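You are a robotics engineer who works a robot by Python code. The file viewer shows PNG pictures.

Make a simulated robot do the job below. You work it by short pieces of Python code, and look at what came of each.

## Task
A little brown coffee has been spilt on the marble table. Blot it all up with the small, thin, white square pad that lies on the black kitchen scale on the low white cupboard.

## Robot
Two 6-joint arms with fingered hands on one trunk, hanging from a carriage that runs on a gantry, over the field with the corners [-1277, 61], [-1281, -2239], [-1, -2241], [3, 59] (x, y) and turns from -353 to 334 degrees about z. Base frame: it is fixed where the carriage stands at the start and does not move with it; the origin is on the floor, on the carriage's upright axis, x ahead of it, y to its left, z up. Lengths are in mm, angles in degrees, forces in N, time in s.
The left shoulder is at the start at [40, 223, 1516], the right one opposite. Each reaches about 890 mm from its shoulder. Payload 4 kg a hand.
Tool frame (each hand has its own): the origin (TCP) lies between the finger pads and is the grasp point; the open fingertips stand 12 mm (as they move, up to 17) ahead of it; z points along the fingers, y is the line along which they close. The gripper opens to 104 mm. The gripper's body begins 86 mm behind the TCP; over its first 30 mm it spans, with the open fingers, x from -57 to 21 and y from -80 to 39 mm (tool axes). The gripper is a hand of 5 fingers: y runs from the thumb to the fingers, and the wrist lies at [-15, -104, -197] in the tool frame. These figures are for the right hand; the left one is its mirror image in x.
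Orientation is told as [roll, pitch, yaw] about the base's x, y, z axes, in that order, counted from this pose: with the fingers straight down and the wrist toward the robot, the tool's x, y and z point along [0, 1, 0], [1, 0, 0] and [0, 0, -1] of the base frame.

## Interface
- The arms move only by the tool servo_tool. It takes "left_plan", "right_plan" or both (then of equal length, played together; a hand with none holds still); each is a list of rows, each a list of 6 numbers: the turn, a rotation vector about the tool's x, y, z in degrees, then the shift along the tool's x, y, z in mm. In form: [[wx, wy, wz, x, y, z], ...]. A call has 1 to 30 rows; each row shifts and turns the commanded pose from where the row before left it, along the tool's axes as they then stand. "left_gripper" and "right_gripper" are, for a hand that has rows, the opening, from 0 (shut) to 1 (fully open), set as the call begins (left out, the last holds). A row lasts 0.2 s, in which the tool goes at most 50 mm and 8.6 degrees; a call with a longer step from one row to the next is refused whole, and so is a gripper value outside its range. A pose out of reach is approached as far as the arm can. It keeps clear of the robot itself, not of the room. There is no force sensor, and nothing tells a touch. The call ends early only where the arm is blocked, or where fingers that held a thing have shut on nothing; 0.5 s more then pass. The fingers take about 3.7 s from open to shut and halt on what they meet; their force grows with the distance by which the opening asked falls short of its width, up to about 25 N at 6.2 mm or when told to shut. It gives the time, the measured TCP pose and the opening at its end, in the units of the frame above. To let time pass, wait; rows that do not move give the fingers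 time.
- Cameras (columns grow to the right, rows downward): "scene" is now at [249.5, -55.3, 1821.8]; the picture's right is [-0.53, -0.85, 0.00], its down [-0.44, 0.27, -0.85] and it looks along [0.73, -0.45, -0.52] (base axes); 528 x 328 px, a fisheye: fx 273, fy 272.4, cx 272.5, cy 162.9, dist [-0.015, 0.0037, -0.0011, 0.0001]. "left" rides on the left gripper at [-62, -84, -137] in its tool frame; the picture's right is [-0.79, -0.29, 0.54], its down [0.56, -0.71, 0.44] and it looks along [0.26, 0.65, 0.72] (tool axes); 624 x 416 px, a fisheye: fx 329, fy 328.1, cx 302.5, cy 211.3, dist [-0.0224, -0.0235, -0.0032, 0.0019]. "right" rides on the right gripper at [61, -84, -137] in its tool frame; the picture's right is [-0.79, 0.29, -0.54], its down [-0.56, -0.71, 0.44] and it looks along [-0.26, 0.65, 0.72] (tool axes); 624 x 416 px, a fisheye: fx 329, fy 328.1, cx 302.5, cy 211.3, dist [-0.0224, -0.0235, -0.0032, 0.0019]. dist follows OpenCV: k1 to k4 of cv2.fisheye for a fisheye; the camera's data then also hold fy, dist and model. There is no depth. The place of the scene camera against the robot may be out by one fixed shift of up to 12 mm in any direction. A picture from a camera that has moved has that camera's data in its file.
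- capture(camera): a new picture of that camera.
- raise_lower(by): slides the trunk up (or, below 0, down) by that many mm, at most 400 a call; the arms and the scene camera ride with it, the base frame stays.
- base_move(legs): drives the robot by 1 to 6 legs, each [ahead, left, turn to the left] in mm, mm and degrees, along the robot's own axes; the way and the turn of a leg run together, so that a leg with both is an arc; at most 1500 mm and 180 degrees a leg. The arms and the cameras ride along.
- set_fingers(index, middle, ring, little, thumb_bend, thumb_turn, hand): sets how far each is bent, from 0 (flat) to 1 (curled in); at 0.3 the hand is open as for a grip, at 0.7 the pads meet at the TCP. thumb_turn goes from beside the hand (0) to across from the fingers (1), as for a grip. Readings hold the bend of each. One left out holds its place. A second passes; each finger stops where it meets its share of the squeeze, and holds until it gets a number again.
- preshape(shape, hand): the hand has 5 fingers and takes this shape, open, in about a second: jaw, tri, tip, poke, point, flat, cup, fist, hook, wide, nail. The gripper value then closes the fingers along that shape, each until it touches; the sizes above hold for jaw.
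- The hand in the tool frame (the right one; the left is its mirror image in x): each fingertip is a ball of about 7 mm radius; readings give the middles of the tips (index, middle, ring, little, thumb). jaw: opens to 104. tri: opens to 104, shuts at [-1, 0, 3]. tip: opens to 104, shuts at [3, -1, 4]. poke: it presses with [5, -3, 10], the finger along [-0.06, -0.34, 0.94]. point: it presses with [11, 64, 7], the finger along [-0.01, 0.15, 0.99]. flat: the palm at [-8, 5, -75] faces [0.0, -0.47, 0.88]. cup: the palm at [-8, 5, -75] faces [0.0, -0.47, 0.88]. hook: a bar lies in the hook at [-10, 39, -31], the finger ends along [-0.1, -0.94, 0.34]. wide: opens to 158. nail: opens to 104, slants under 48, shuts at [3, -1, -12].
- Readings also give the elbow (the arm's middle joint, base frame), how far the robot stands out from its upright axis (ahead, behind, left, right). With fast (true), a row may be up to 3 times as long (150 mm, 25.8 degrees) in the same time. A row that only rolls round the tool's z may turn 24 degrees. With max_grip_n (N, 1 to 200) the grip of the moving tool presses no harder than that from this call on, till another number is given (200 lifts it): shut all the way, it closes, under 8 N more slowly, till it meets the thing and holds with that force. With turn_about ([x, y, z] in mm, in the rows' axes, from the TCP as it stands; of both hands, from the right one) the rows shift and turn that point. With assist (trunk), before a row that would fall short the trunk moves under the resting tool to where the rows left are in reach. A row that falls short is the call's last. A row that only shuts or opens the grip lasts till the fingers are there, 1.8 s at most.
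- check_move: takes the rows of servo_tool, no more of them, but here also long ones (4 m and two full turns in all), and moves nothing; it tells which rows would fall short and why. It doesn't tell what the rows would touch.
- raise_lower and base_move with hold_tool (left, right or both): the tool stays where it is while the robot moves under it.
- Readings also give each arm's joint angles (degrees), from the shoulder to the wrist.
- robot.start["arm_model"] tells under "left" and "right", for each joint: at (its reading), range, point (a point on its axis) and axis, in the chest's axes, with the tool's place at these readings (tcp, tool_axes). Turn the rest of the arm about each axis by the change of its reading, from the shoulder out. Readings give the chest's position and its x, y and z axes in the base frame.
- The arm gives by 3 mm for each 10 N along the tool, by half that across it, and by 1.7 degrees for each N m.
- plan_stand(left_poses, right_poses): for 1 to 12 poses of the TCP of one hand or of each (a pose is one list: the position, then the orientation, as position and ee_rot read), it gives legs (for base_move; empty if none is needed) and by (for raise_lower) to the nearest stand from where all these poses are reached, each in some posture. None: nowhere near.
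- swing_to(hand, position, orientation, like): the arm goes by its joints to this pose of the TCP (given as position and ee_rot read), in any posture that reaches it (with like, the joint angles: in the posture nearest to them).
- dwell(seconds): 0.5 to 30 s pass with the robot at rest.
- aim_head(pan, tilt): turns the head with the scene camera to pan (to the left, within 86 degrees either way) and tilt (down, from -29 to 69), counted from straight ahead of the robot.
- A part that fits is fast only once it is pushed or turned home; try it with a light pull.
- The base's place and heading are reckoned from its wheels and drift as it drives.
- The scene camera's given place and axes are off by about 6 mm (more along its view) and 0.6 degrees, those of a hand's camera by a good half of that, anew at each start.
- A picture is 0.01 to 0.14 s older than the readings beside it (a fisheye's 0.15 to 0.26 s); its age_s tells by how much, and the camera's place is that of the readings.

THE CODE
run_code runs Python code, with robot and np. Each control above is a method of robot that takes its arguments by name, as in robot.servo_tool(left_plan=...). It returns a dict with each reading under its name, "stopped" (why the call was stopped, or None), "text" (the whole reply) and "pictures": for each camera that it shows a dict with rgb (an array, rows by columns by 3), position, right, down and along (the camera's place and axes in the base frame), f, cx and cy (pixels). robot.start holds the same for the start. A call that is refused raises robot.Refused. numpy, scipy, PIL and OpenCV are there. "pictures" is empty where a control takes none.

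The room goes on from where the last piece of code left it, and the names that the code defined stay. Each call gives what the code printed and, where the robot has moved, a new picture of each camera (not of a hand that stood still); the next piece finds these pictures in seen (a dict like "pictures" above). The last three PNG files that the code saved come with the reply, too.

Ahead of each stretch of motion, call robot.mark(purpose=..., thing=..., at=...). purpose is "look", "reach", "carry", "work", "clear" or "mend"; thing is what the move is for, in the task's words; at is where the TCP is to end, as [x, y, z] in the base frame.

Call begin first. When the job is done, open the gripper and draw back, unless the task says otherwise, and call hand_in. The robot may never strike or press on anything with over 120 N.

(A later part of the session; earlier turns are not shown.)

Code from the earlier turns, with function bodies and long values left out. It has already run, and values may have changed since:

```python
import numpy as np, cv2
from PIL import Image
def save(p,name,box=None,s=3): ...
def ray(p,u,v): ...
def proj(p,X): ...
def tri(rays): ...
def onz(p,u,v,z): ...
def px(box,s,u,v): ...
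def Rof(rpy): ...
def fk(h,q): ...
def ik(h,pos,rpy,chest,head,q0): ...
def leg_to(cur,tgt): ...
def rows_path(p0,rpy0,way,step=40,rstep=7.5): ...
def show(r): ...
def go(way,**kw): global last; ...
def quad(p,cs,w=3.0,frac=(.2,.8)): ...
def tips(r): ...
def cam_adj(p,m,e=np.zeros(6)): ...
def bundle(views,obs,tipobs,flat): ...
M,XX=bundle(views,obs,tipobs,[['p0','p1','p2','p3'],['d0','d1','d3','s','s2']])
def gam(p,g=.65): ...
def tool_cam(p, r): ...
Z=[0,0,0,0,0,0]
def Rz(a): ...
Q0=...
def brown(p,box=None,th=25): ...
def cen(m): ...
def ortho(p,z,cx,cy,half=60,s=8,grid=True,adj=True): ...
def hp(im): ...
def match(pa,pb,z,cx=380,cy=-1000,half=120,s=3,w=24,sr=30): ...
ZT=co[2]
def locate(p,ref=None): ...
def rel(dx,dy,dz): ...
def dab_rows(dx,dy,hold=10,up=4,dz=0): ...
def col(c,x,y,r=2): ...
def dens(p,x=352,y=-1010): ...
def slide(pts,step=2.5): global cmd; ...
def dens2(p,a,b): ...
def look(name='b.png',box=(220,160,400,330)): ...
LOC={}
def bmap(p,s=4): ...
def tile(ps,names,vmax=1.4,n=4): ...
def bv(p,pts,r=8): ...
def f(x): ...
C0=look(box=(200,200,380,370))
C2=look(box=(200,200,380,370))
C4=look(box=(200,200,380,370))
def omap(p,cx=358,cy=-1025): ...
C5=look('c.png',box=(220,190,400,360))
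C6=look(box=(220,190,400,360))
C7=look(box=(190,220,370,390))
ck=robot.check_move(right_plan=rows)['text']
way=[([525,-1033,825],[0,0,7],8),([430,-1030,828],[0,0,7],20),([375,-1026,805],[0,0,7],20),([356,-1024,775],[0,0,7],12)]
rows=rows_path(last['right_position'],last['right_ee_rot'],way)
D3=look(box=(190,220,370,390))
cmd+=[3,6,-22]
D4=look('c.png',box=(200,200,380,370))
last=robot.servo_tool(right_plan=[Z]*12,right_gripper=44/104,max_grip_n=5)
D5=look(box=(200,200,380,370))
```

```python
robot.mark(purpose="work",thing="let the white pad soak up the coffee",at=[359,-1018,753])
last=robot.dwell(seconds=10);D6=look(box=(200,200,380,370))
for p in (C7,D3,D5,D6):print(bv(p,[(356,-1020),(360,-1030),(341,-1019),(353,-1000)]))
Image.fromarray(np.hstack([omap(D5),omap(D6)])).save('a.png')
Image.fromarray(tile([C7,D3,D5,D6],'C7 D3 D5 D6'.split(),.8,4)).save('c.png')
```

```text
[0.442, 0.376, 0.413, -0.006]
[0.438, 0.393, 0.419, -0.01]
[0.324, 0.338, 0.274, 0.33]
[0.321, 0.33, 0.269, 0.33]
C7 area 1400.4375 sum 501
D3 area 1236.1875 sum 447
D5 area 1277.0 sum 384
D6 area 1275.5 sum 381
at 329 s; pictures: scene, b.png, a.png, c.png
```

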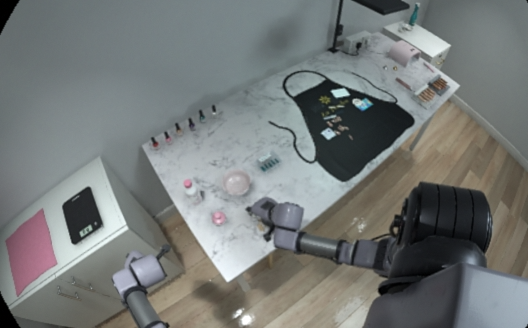

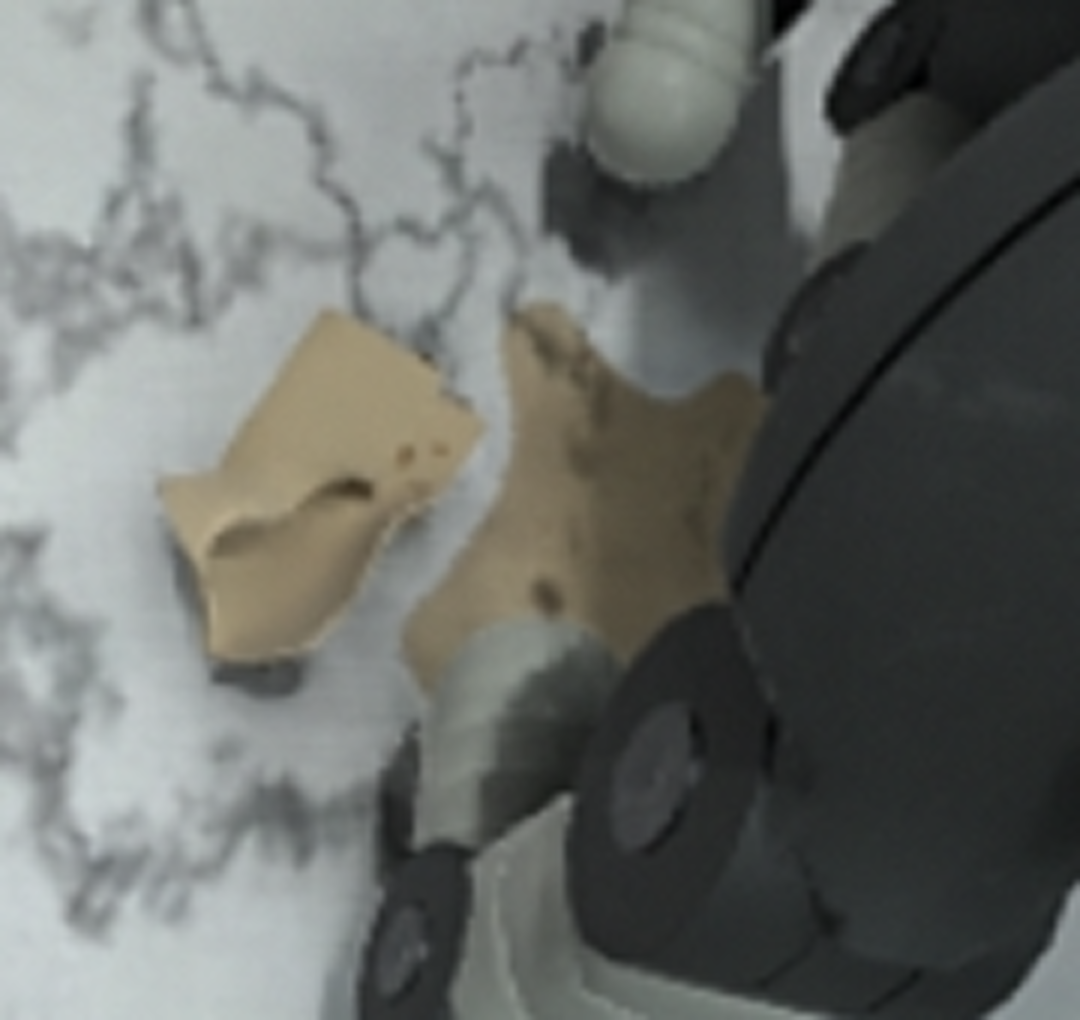

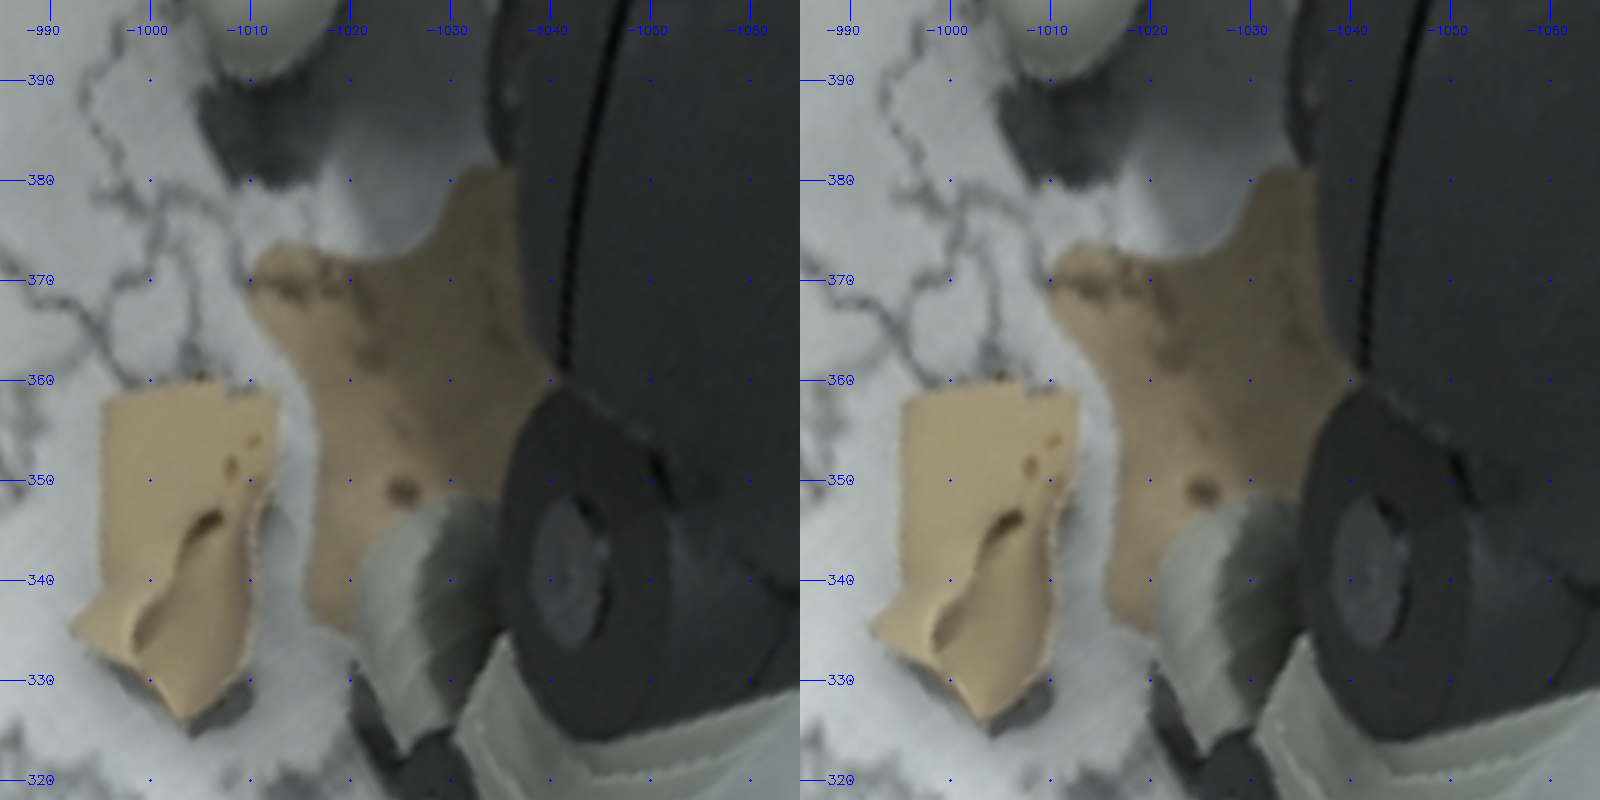

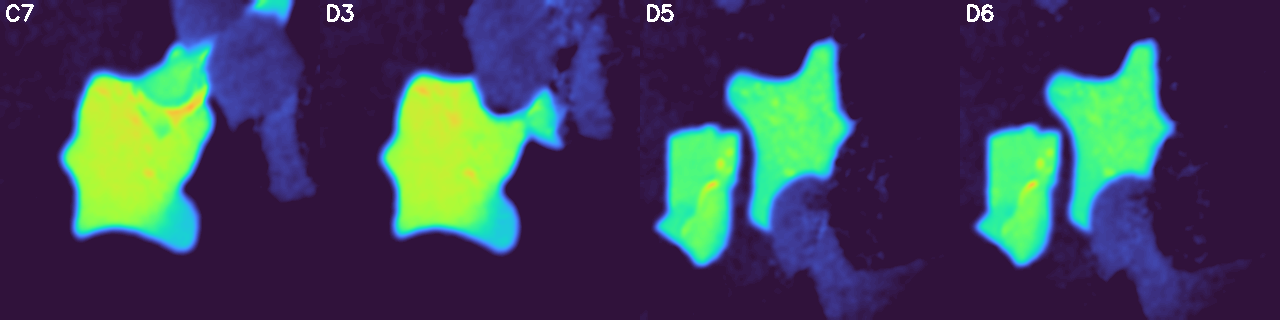

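```python
for n,p in (('C0',C0),('C2',C2),('C4',C4),('C5',C5),('C6',C6)):print(n,bv(p,[(339,-1012),(349,-1012),(341,-1019)]))
robot.mark(purpose="work",thing="slide the white pad off the coffee film",at=[375,-992,745])
rows=[rel(8,.5,-2),rel(8,.5,-3),rel(0,0,-3.5)]+[rel(0,3,0)]*9+[Z,rel(0,-2,4),rel(-4,-8,10),rel(-8,-14,10),rel(-6,-12,8),Z,Z]
last=robot.servo_tool(right_plan=rows);cmd+=[-2,-8,23.5];show(last)
E0=look(box=(170,200,350,370))
Image.fromarray(np.hstack([omap(D3),omap(E0,358,-1010)])).save('a.png')
Image.fromarray(tile([C7,D3,D6,E0],'C7 D3 D6 E0'.split(),.8,4)).save('c.png')
print(bv(E0,[(356,-1020),(360,-1030),(341,-1019)]))
```

```text
C0 [0.327, 0.33, 0.347]
C2 [0.371, 0.396, 0.392]
C4 [0.329, 0.341, 0.351]
C5 [0.325, 0.325, 0.348]
C6 [0.294, 0.356, 0.33]
stopped None
  time_s 333.3
  left_position [420.2, -610.3, 836.5]
  right_position [356.4, -1026.9, 779.5]
  right_ee_rot [0.1, 0.0, 7.2]
  right_grip_width 43.3
  right_shape nail
  right_bend [0.63, 0.93, 0.95, 0.96, 0.4, 1.0]
  right_fingertips [[8.9, 27.5, -12.0], [-9.6, -4.4, -47.7], [-25.7, -7.5, -54.9], [-42.4, -10.3, -62.3], [-0.1, -30.8, -12.8]]
  right_joint angles [-18.9, 14.8, 0.0, 90.8, -7.0, -39.2, 35.8]
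  right_elbow [-31.0, -1143.0, 1075.4]
  robot x, y, heading [-152.2, -855.8, 29.8]
  chest position [-153.0, -855.6, 1403.4]
C7 area 1400.4375 sum 501
D3 area 1236.1875 sum 447
D6 area 1275.5 sum 381
E0 area 1688.9375 sum 486
[0.339, 0.321, 0.318]
at 333 s; pictures: scene, right, b.png, a.png, c.png
```

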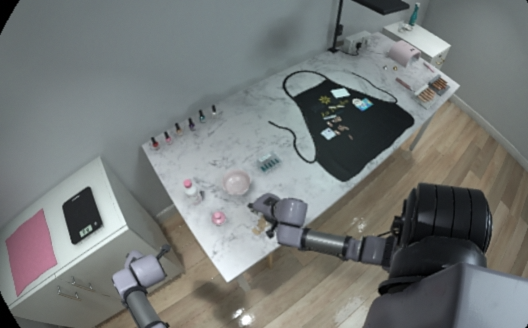

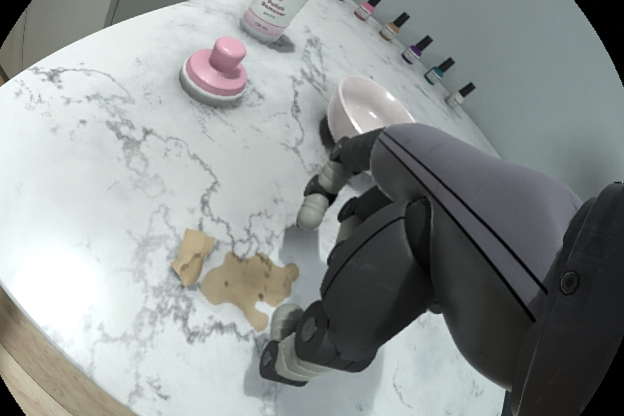

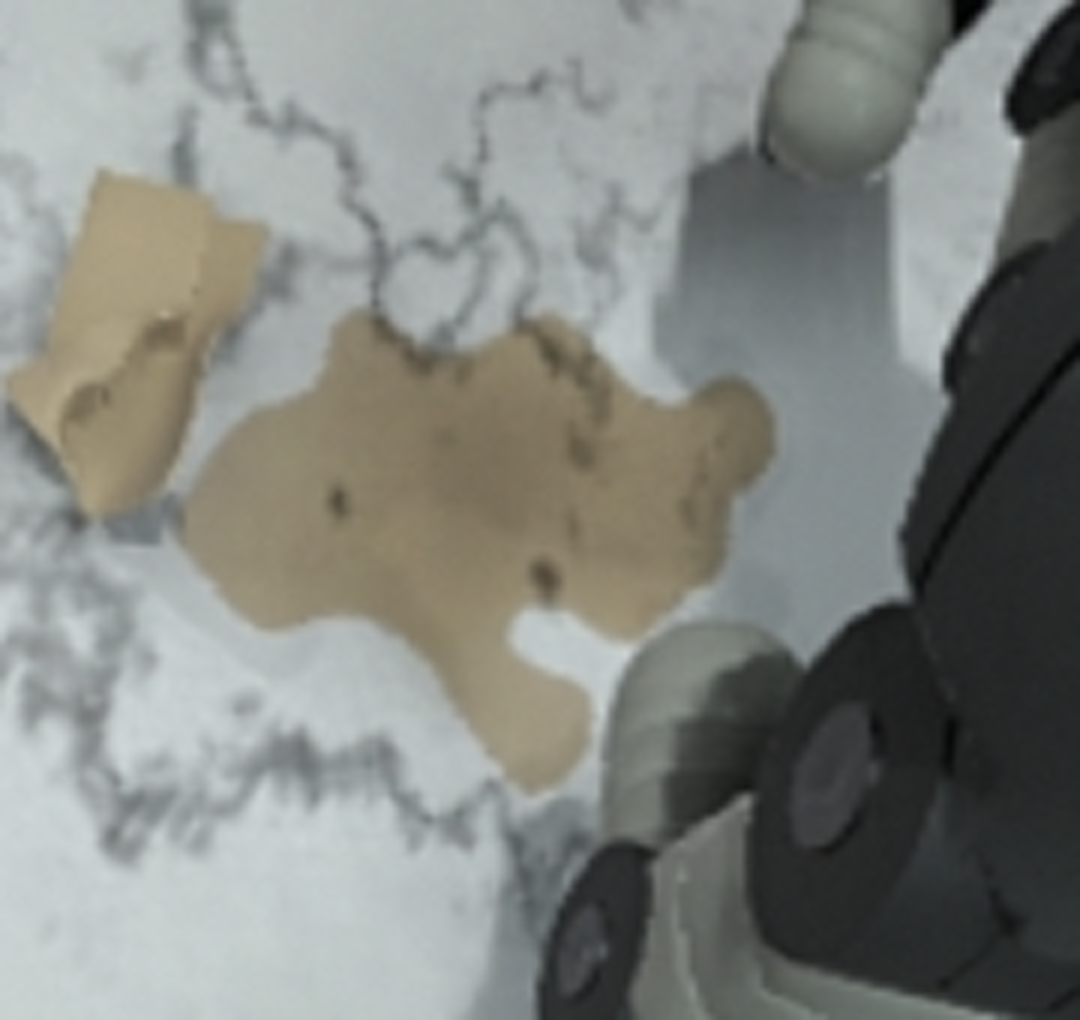

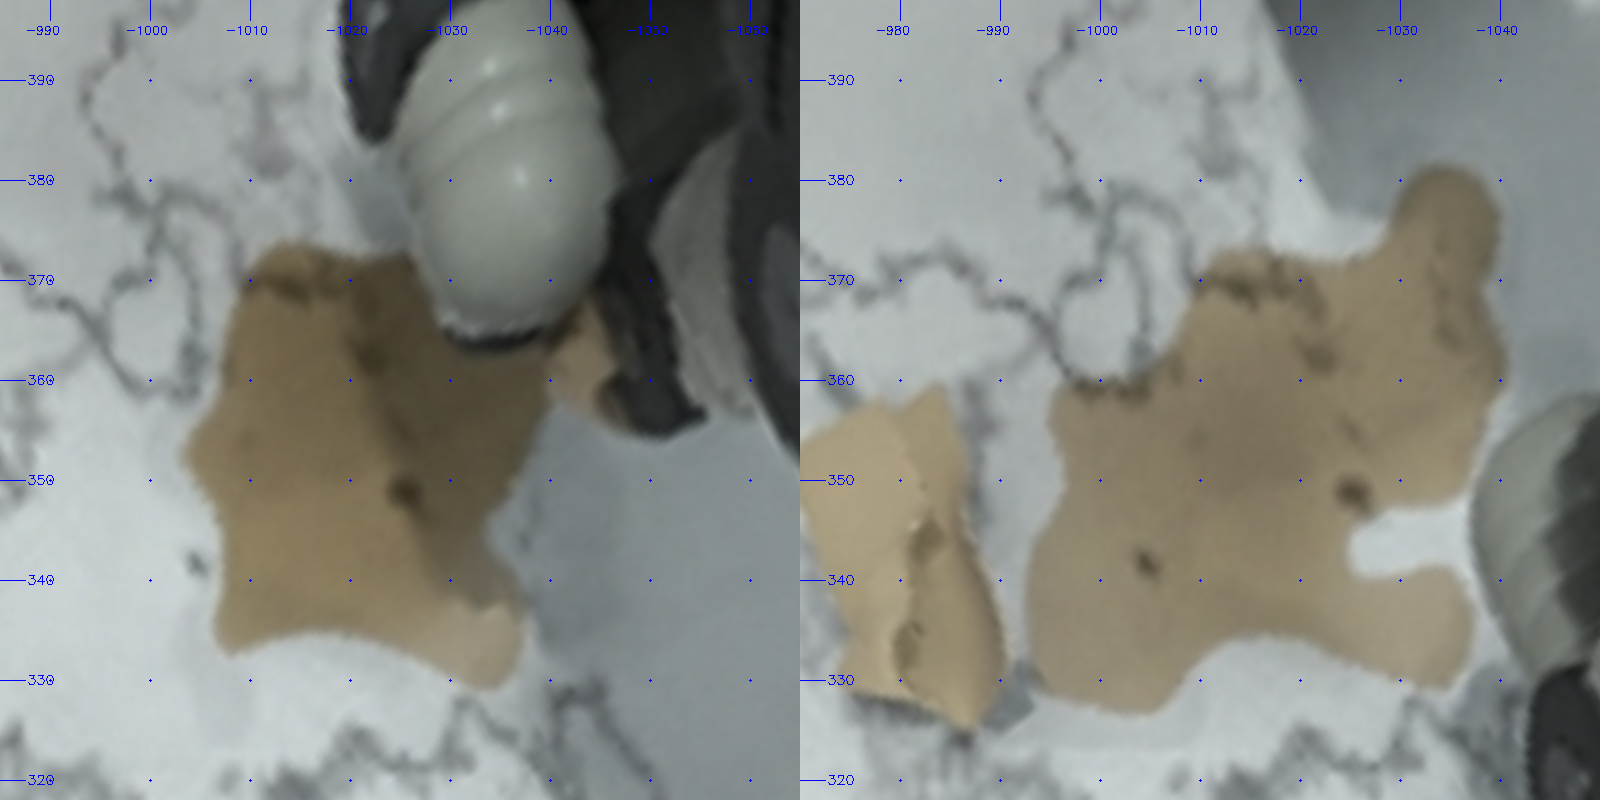

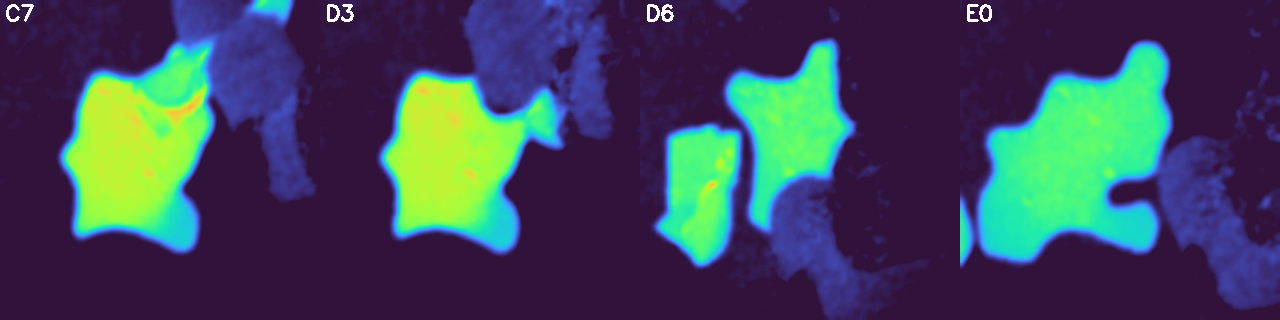

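```python
Image.fromarray(omap(E0,345,-990)).save('a.png')
def total(p,cx=355,cy=-1015,half=45,ex=None):
    if id(p) not in LOC: LOC[id(p)]=locate(p)[0]
    im=cv2.GaussianBlur(ortho(LOC[id(p)],ZT,cx,cy,half,4,False,False).astype(np.float32),(0,0),2)+1
    b=np.log(im[...,0]/im[...,2])+.035
    n,lab=cv2.connectedComponents((b>.12).astype(np.uint8))
    return [(round((lab==i).sum()/16),round(float(b[lab==i].sum()/16))) for i in range(1,n) if (lab==i).sum()>60]
print(total(Q0),total(E0));print(cmd,last['right_position'],LOC[id(E0)]['position'],cam_adj(E0,M)['position'])
```

```text
[(1394, 1379)] [(1658, 479), (502, 147)]
[  357.  -1026.    776.5] [356.4, -1026.9, 779.5] [ 266.4 -978.7  917. ] [ 266.2 -979.5  917.4]
at 333 s; pictures: a.png
```

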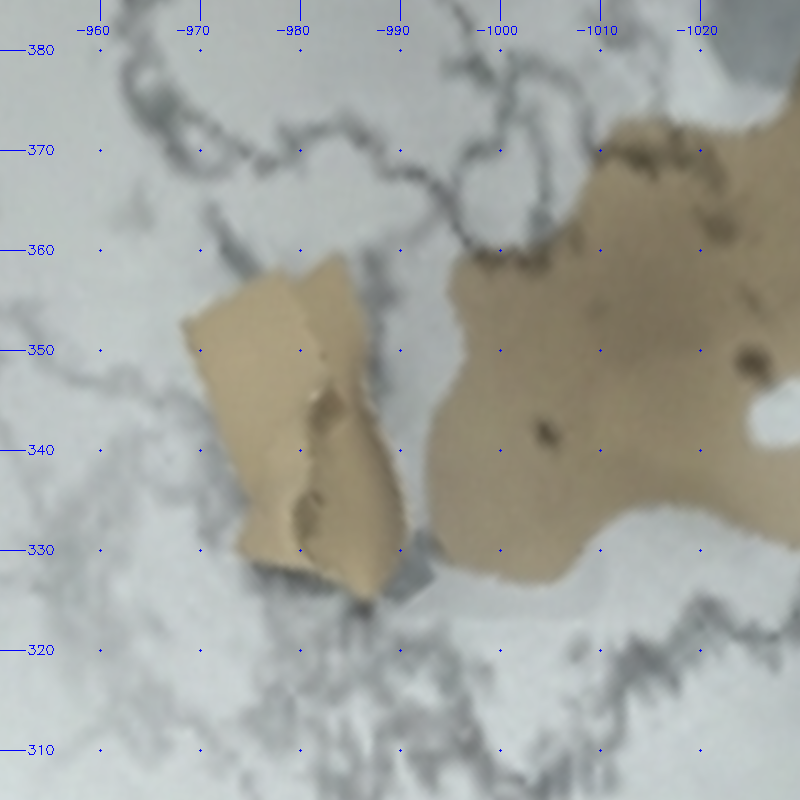

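```python
robot.mark(purpose="reach",thing="wet white pad",at=[342.8,-984,744])
go([([345,-992,768],[0,0,3.5],13),([342.8,-984,756],[0,0,3],8),([342.8,-984,743.8],[0,0,3],4.2)],right_gripper=47.5/104)
Rt=Rof([0,0,3]);cmd=np.array([342.8,-984,743.8])
E1=look('c.png',box=(220,190,400,360))
print(locate(E1)[0]['position'])
```

```text
stopped None
  time_s 335.4
  left_position [420.1, -610.7, 836.3]
  right_position [344.6, -982.9, 744.5]
  right_ee_rot [0.3, 0.0, 3.4]
  right_grip_width 47.6
  right_shape nail
  right_bend [0.62, 0.93, 0.95, 0.96, 0.39, 1.0]
  right_fingertips [[9.0, 29.0, -13.9], [-9.6, -4.4, -47.7], [-25.7, -7.5, -54.9], [-42.4, -10.3, -62.3], [0.5, -32.1, -13.0]]
  right_joint angles [-14.4, 6.3, 0.0, 81.5, -19.4, -35.7, 42.7]
  right_elbow [-33.5, -1091.7, 1064.2]
  robot x, y, heading [-152.3, -855.8, 29.8]
  chest position [-153.0, -855.7, 1403.5]
[ 259.1 -929.2  883.9]
at 335 s; pictures: scene, right, c.png
```

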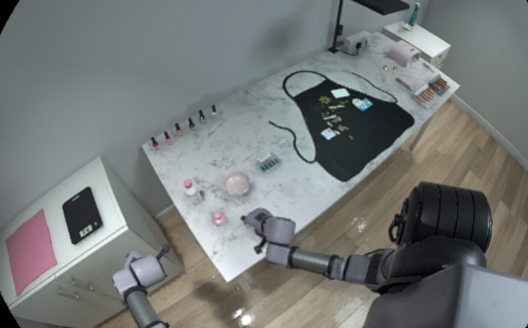

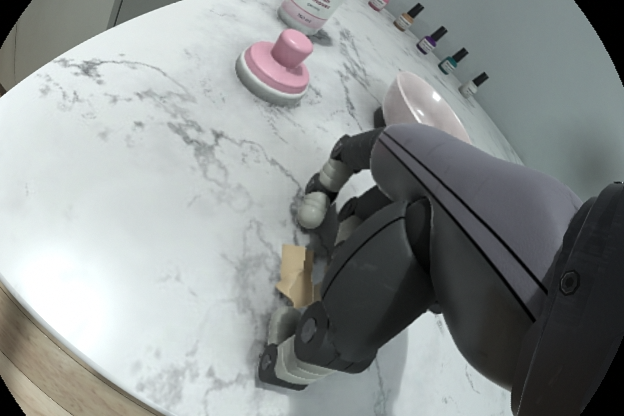

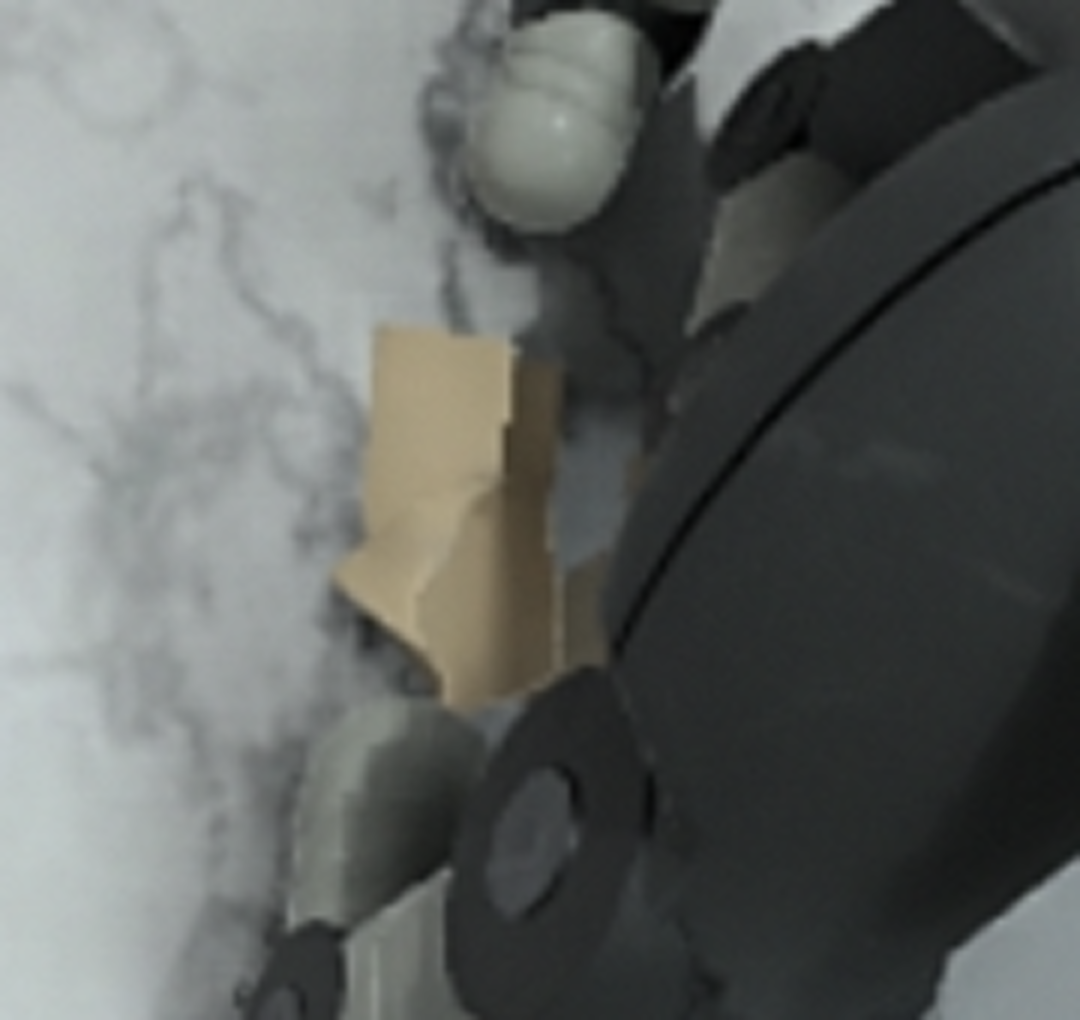

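```python
last=robot.servo_tool(right_plan=[Z]*14,right_gripper=0,max_grip_n=2);show(last)
E2=look('c.png',box=(220,190,400,360))
robot.mark(purpose="carry",thing="white pad to the coffee film",at=[363,-1037,755])
last=robot.servo_tool(right_plan=[rel(0,0,4),rel(1,-3,6),rel(5,-14,2),rel(6,-16,0),rel(5,-13,0),rel(3,-7,0),Z,Z]);cmd+=[20,-53,12];show(last)
E3=look(box=(200,190,380,360))
Image.fromarray(omap(E3,355,-1005)).save('a.png')
```

```text
stopped None
  time_s 340.7
  left_position [420.5, -610.5, 836.5]
  right_position [346.0, -982.9, 745.2]
  right_ee_rot [0.0, 0.1, 2.9]
  right_grip_width 0.0
  right_shape nail
  right_bend [0.76, 0.95, 0.97, 0.98, 0.5, 1.0]
  right_fingertips [[6.0, 2.8, -11.8], [-9.4, -3.4, -49.8], [-25.7, -7.3, -58.4], [-42.3, -10.6, -63.9], [-0.2, -9.9, -14.3]]
  right_joint angles [-14.3, 6.2, 0.0, 81.2, -20.2, -35.9, 43.4]
  right_elbow [-36.9, -1087.7, 1062.3]
  robot x, y, heading [-152.3, -855.8, 29.8]
  chest position [-152.8, -855.7, 1403.4]
stopped None
  time_s 342.4
  left_position [420.1, -610.5, 836.3]
  right_position [362.0, -1037.6, 753.5]
  right_ee_rot [-0.1, 0.1, 3.0]
  right_grip_width 0.0
  right_shape nail
  right_bend [0.76, 0.96, 0.98, 0.98, 0.5, 1.0]
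  right_fingertips [[6.0, 2.8, -11.8], [-10.2, -3.1, -51.6], [-26.1, -6.6, -58.5], [-42.2, -8.1, -64.8], [-0.2, -10.4, -13.9]]
  right_joint angles [-16.3, 14.1, 0.0, 83.0, -11.2, -35.7, 42.2]
  right_elbow [-21.4, -1134.6, 1075.3]
  robot x, y, heading [-152.3, -855.8, 29.8]
  chest position [-153.1, -855.7, 1403.4]
at 342 s; pictures: scene, right, c.png, b.png, a.png
```

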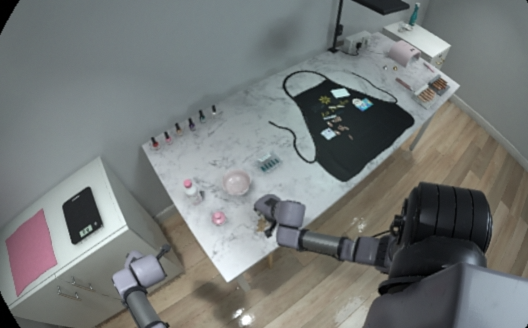

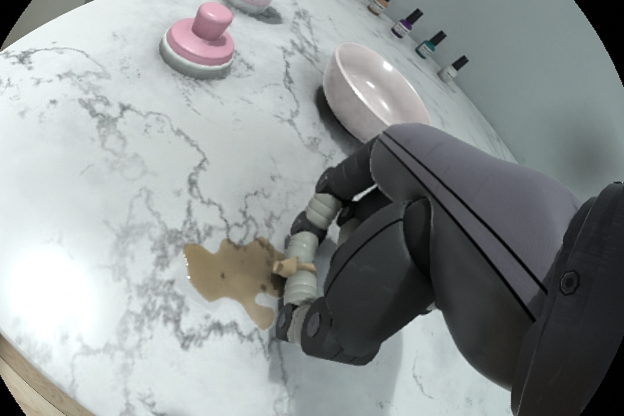

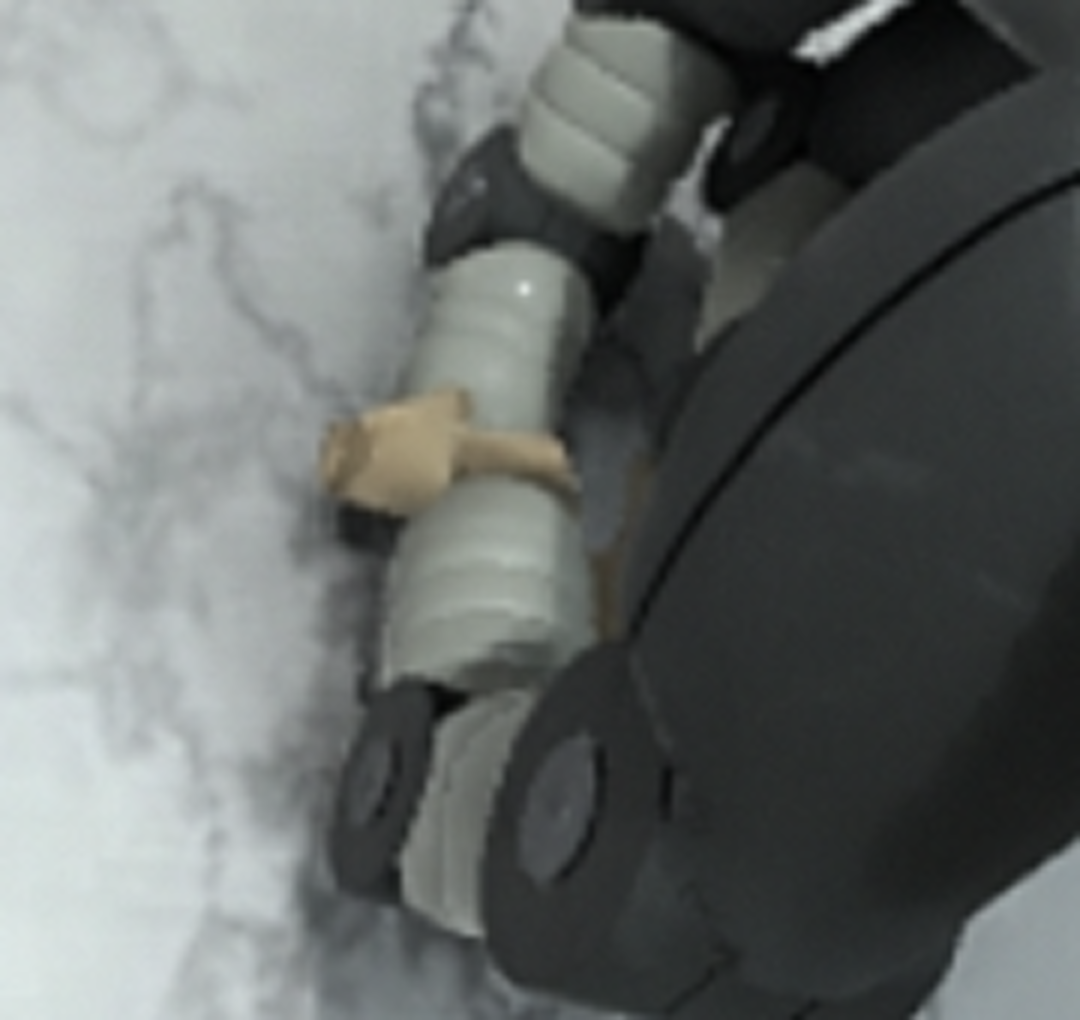

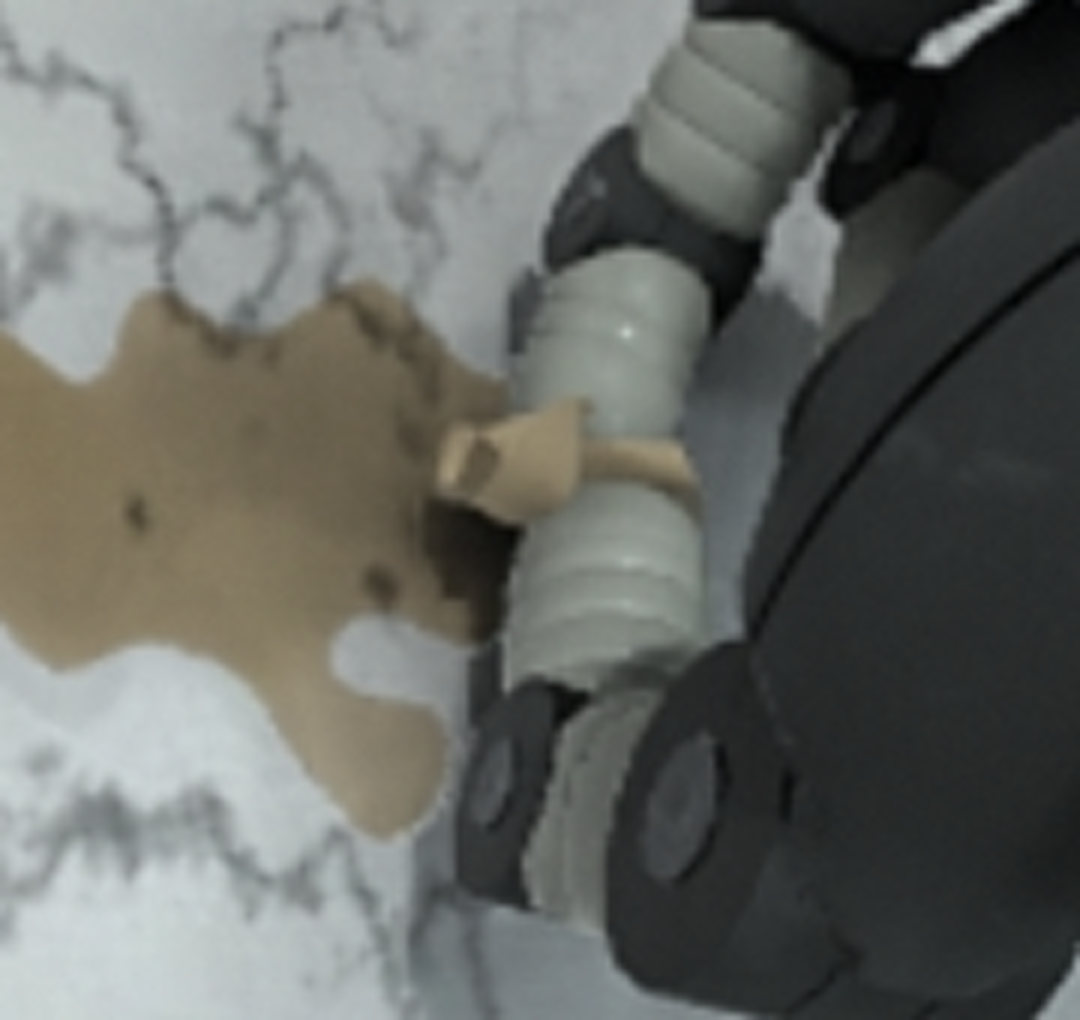

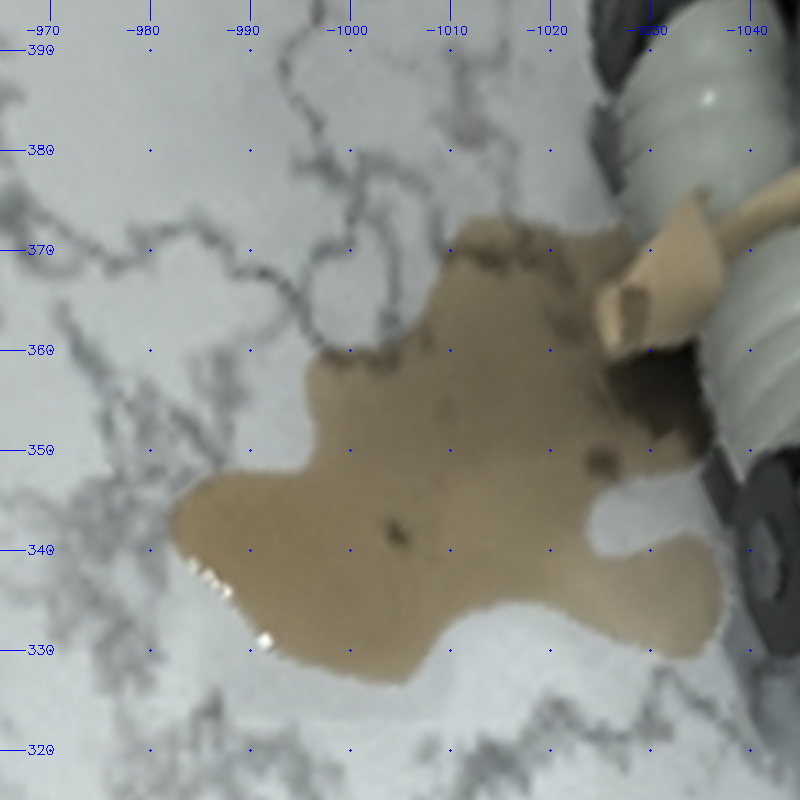

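```python
def bfield(p,cx=355,cy=-1015,half=45):
    if id(p) not in LOC: LOC[id(p)]=locate(p)[0]
    im=cv2.GaussianBlur(ortho(LOC[id(p)],ZT,cx,cy,half,4,False,False).astype(np.float32),(0,0),2)+1
    return np.log(im[...,0]/im[...,2])+.035
def part(p,y0=-970,y1=-1020):
    b=bfield(p);n,lab=cv2.connectedComponents((b>.12).astype(np.uint8));k=lab[int((400-345)*4),int((-970+1008)*4)]
    m=(lab==k)&(k>0);m[:,int((-970-y1)*4):]=0
    return round(m.sum()/16),round(float(b[m].sum()/16),1)
def tile2(ps,names,vmax=.8):
    ims=[]
    for p,nm in zip(ps,names):
        im=cv2.applyColorMap(np.clip(bfield(p)/vmax*255,0,255).astype(np.uint8),cv2.COLORMAP_TURBO)[...,::-1].copy()
        cv2.putText(im,nm,(5,20),0,.7,(255,255,255),2);ims.append(im)
    return np.hstack(ims)
print(part(E0),part(E3))
Image.fromarray(tile2([E0,E3],['E0','E3'])).save('c.png')
```

```text
(912, 267.2) (1049, 353.1)
at 342 s; pictures: c.png
```

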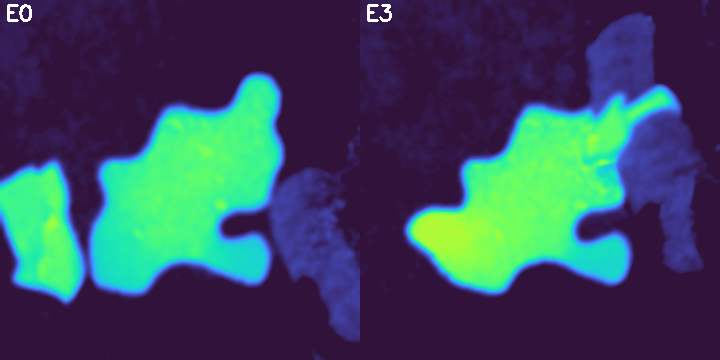

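```python
robot.mark(purpose="work",thing="blot the coffee film with the white pad",at=[363,-1037,745])
last=robot.servo_tool(right_plan=[rel(0,0,-5),rel(0,0,-4),rel(0,0,-1.8)]+[Z]*20);cmd[2]-=10.8;show(last)
F0=look('a.png',box=(200,190,380,360))
last=robot.servo_tool(right_plan=[Z]*25,right_gripper=0,max_grip_n=8);show(last)
F1=look(box=(200,190,380,360))
print(part(E3),part(F0),part(F1))
Image.fromarray(tile2([E3,F0,F1],['E3','F0','F1'])).save('c.png')
```

```text
stopped None
  time_s 347.1
  left_position [420.2, -610.8, 836.3]
  right_position [363.7, -1036.7, 744.1]
  right_ee_rot [0.0, 0.1, 2.9]
  right_grip_width 0.0
  right_shape nail
  right_bend [0.76, 0.96, 0.98, 0.98, 0.5, 1.0]
  right_fingertips [[5.5, 2.6, -12.7], [-10.2, -3.1, -51.6], [-26.1, -6.6, -58.5], [-42.2, -8.1, -64.8], [0.3, -11.4, -14.3]]
  right_joint angles [-15.3, 13.6, 0.0, 80.3, -12.1, -33.8, 42.5]
  right_elbow [-15.8, -1129.1, 1072.7]
  robot x, y, heading [-152.3, -855.8, 29.8]
  chest position [-153.0, -855.8, 1403.4]
stopped None
  time_s 352.2
  left_position [420.2, -610.8, 836.4]
  right_position [363.9, -1036.7, 744.0]
  right_ee_rot [0.0, 0.1, 2.9]
  right_grip_width 0.0
  right_shape nail
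  right_bend [0.77, 1.0, 1.0, 1.0, 0.5, 1.0]
  right_fingertips [[5.4, 0.4, -12.5], [-11.3, -1.6, -59.4], [-26.9, -4.8, -65.1], [-42.9, -7.7, -71.2], [0.3, -11.4, -14.3]]
  right_joint angles [-15.3, 13.6, 0.0, 80.3, -12.1, -33.8, 42.5]
  right_elbow [-15.8, -1129.1, 1072.7]
  robot x, y, heading [-152.3, -855.8, 29.8]
  chest position [-153.0, -855.8, 1403.4]
(1049, 353.1) (971, 333.0) (960, 328.6)
at 352 s; pictures: scene, right, a.png, b.png, c.png
```

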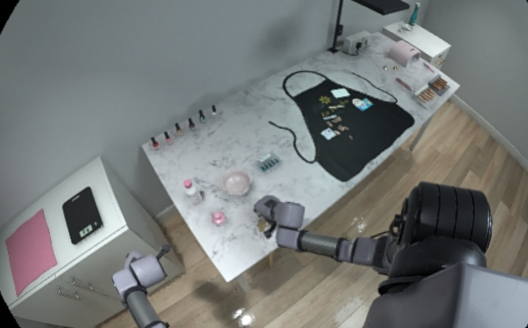

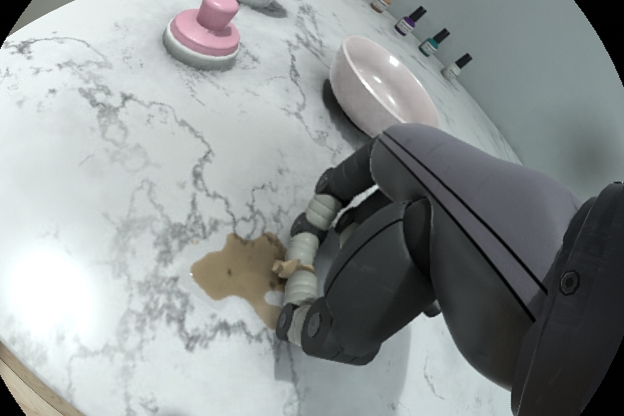

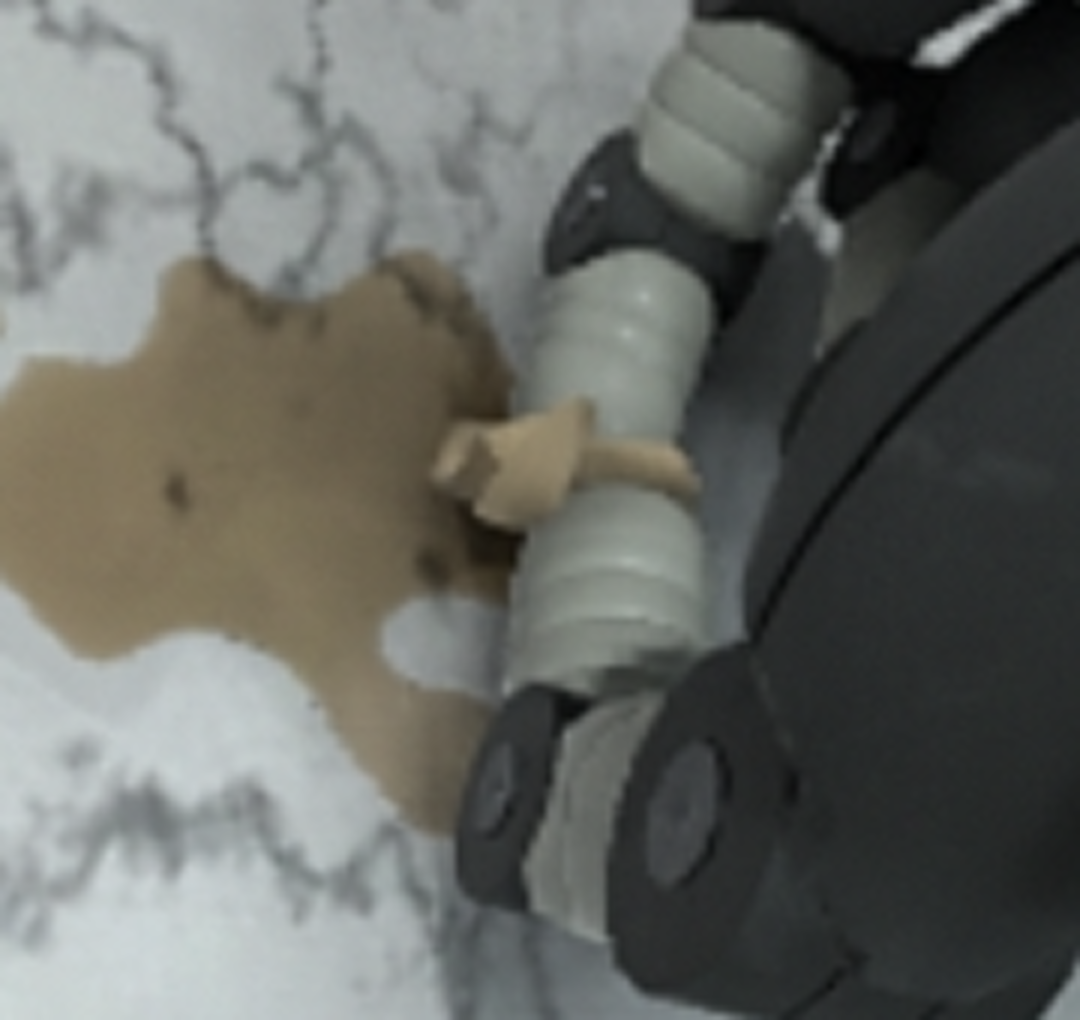

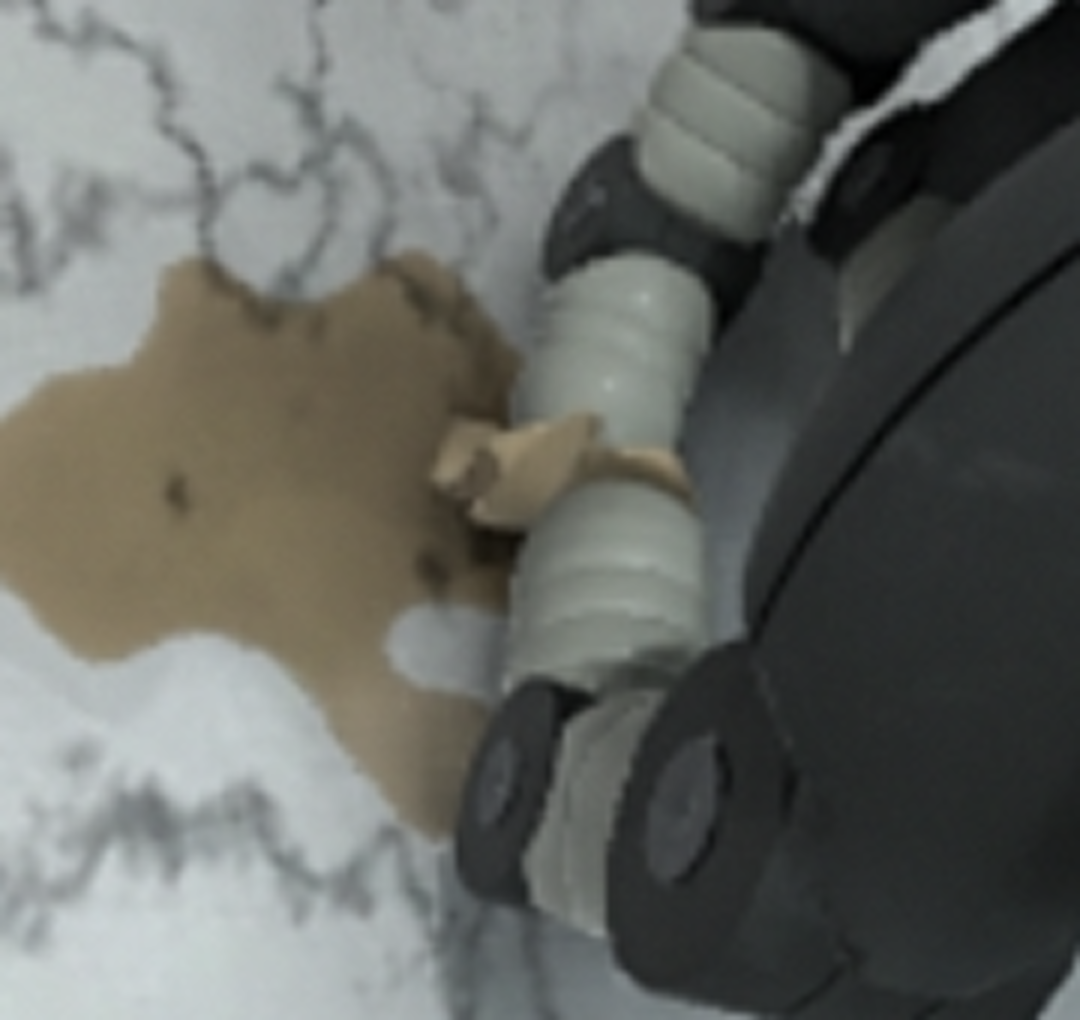

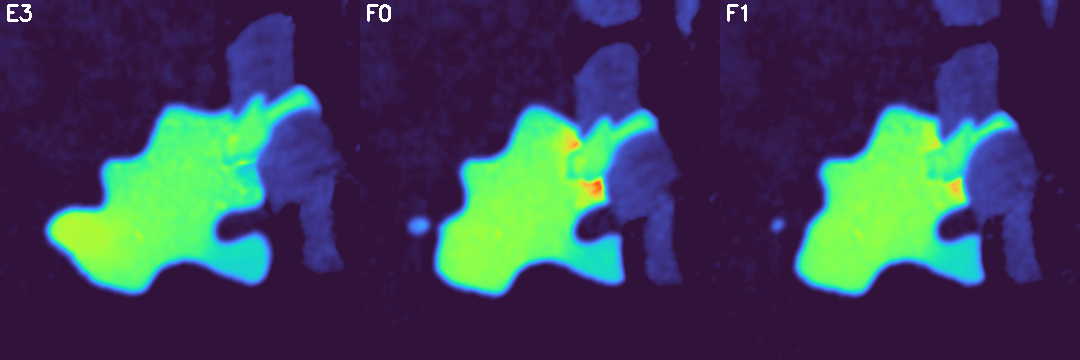

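```python
last=robot.servo_tool(right_plan=[Z]*10,right_gripper=3.5/104,max_grip_n=5);show(last)
F2=look('a.png',box=(200,190,380,360))
last=robot.dwell(seconds=8);F3=look(box=(200,190,380,360))
print(part(F1),part(F2),part(F3))
Image.fromarray(tile2([F1,F2,F3],['F1','F2','F3'])).save('c.png')
```

```text
stopped None
  time_s 354.9
  left_position [420.3, -610.6, 836.4]
  right_position [364.5, -1036.6, 743.8]
  right_ee_rot [0.0, 0.1, 2.9]
  right_grip_width 2.9
  right_shape nail
  right_bend [0.75, 0.95, 0.97, 0.98, 0.54, 1.0]
  right_fingertips [[5.5, 6.5, -13.4], [-9.4, -3.8, -51.1], [-25.4, -6.1, -58.8], [-41.6, -8.8, -65.6], [1.1, -7.6, -13.7]]
  right_joint angles [-15.3, 13.6, 0.0, 80.1, -12.2, -33.8, 42.6]
  right_elbow [-15.8, -1129.1, 1072.7]
  robot x, y, heading [-152.3, -855.8, 29.8]
  chest position [-152.9, -855.7, 1403.4]
(960, 328.6) (954, 319.8) (945, 311.8)
at 363 s; pictures: scene, a.png, b.png, c.png
```

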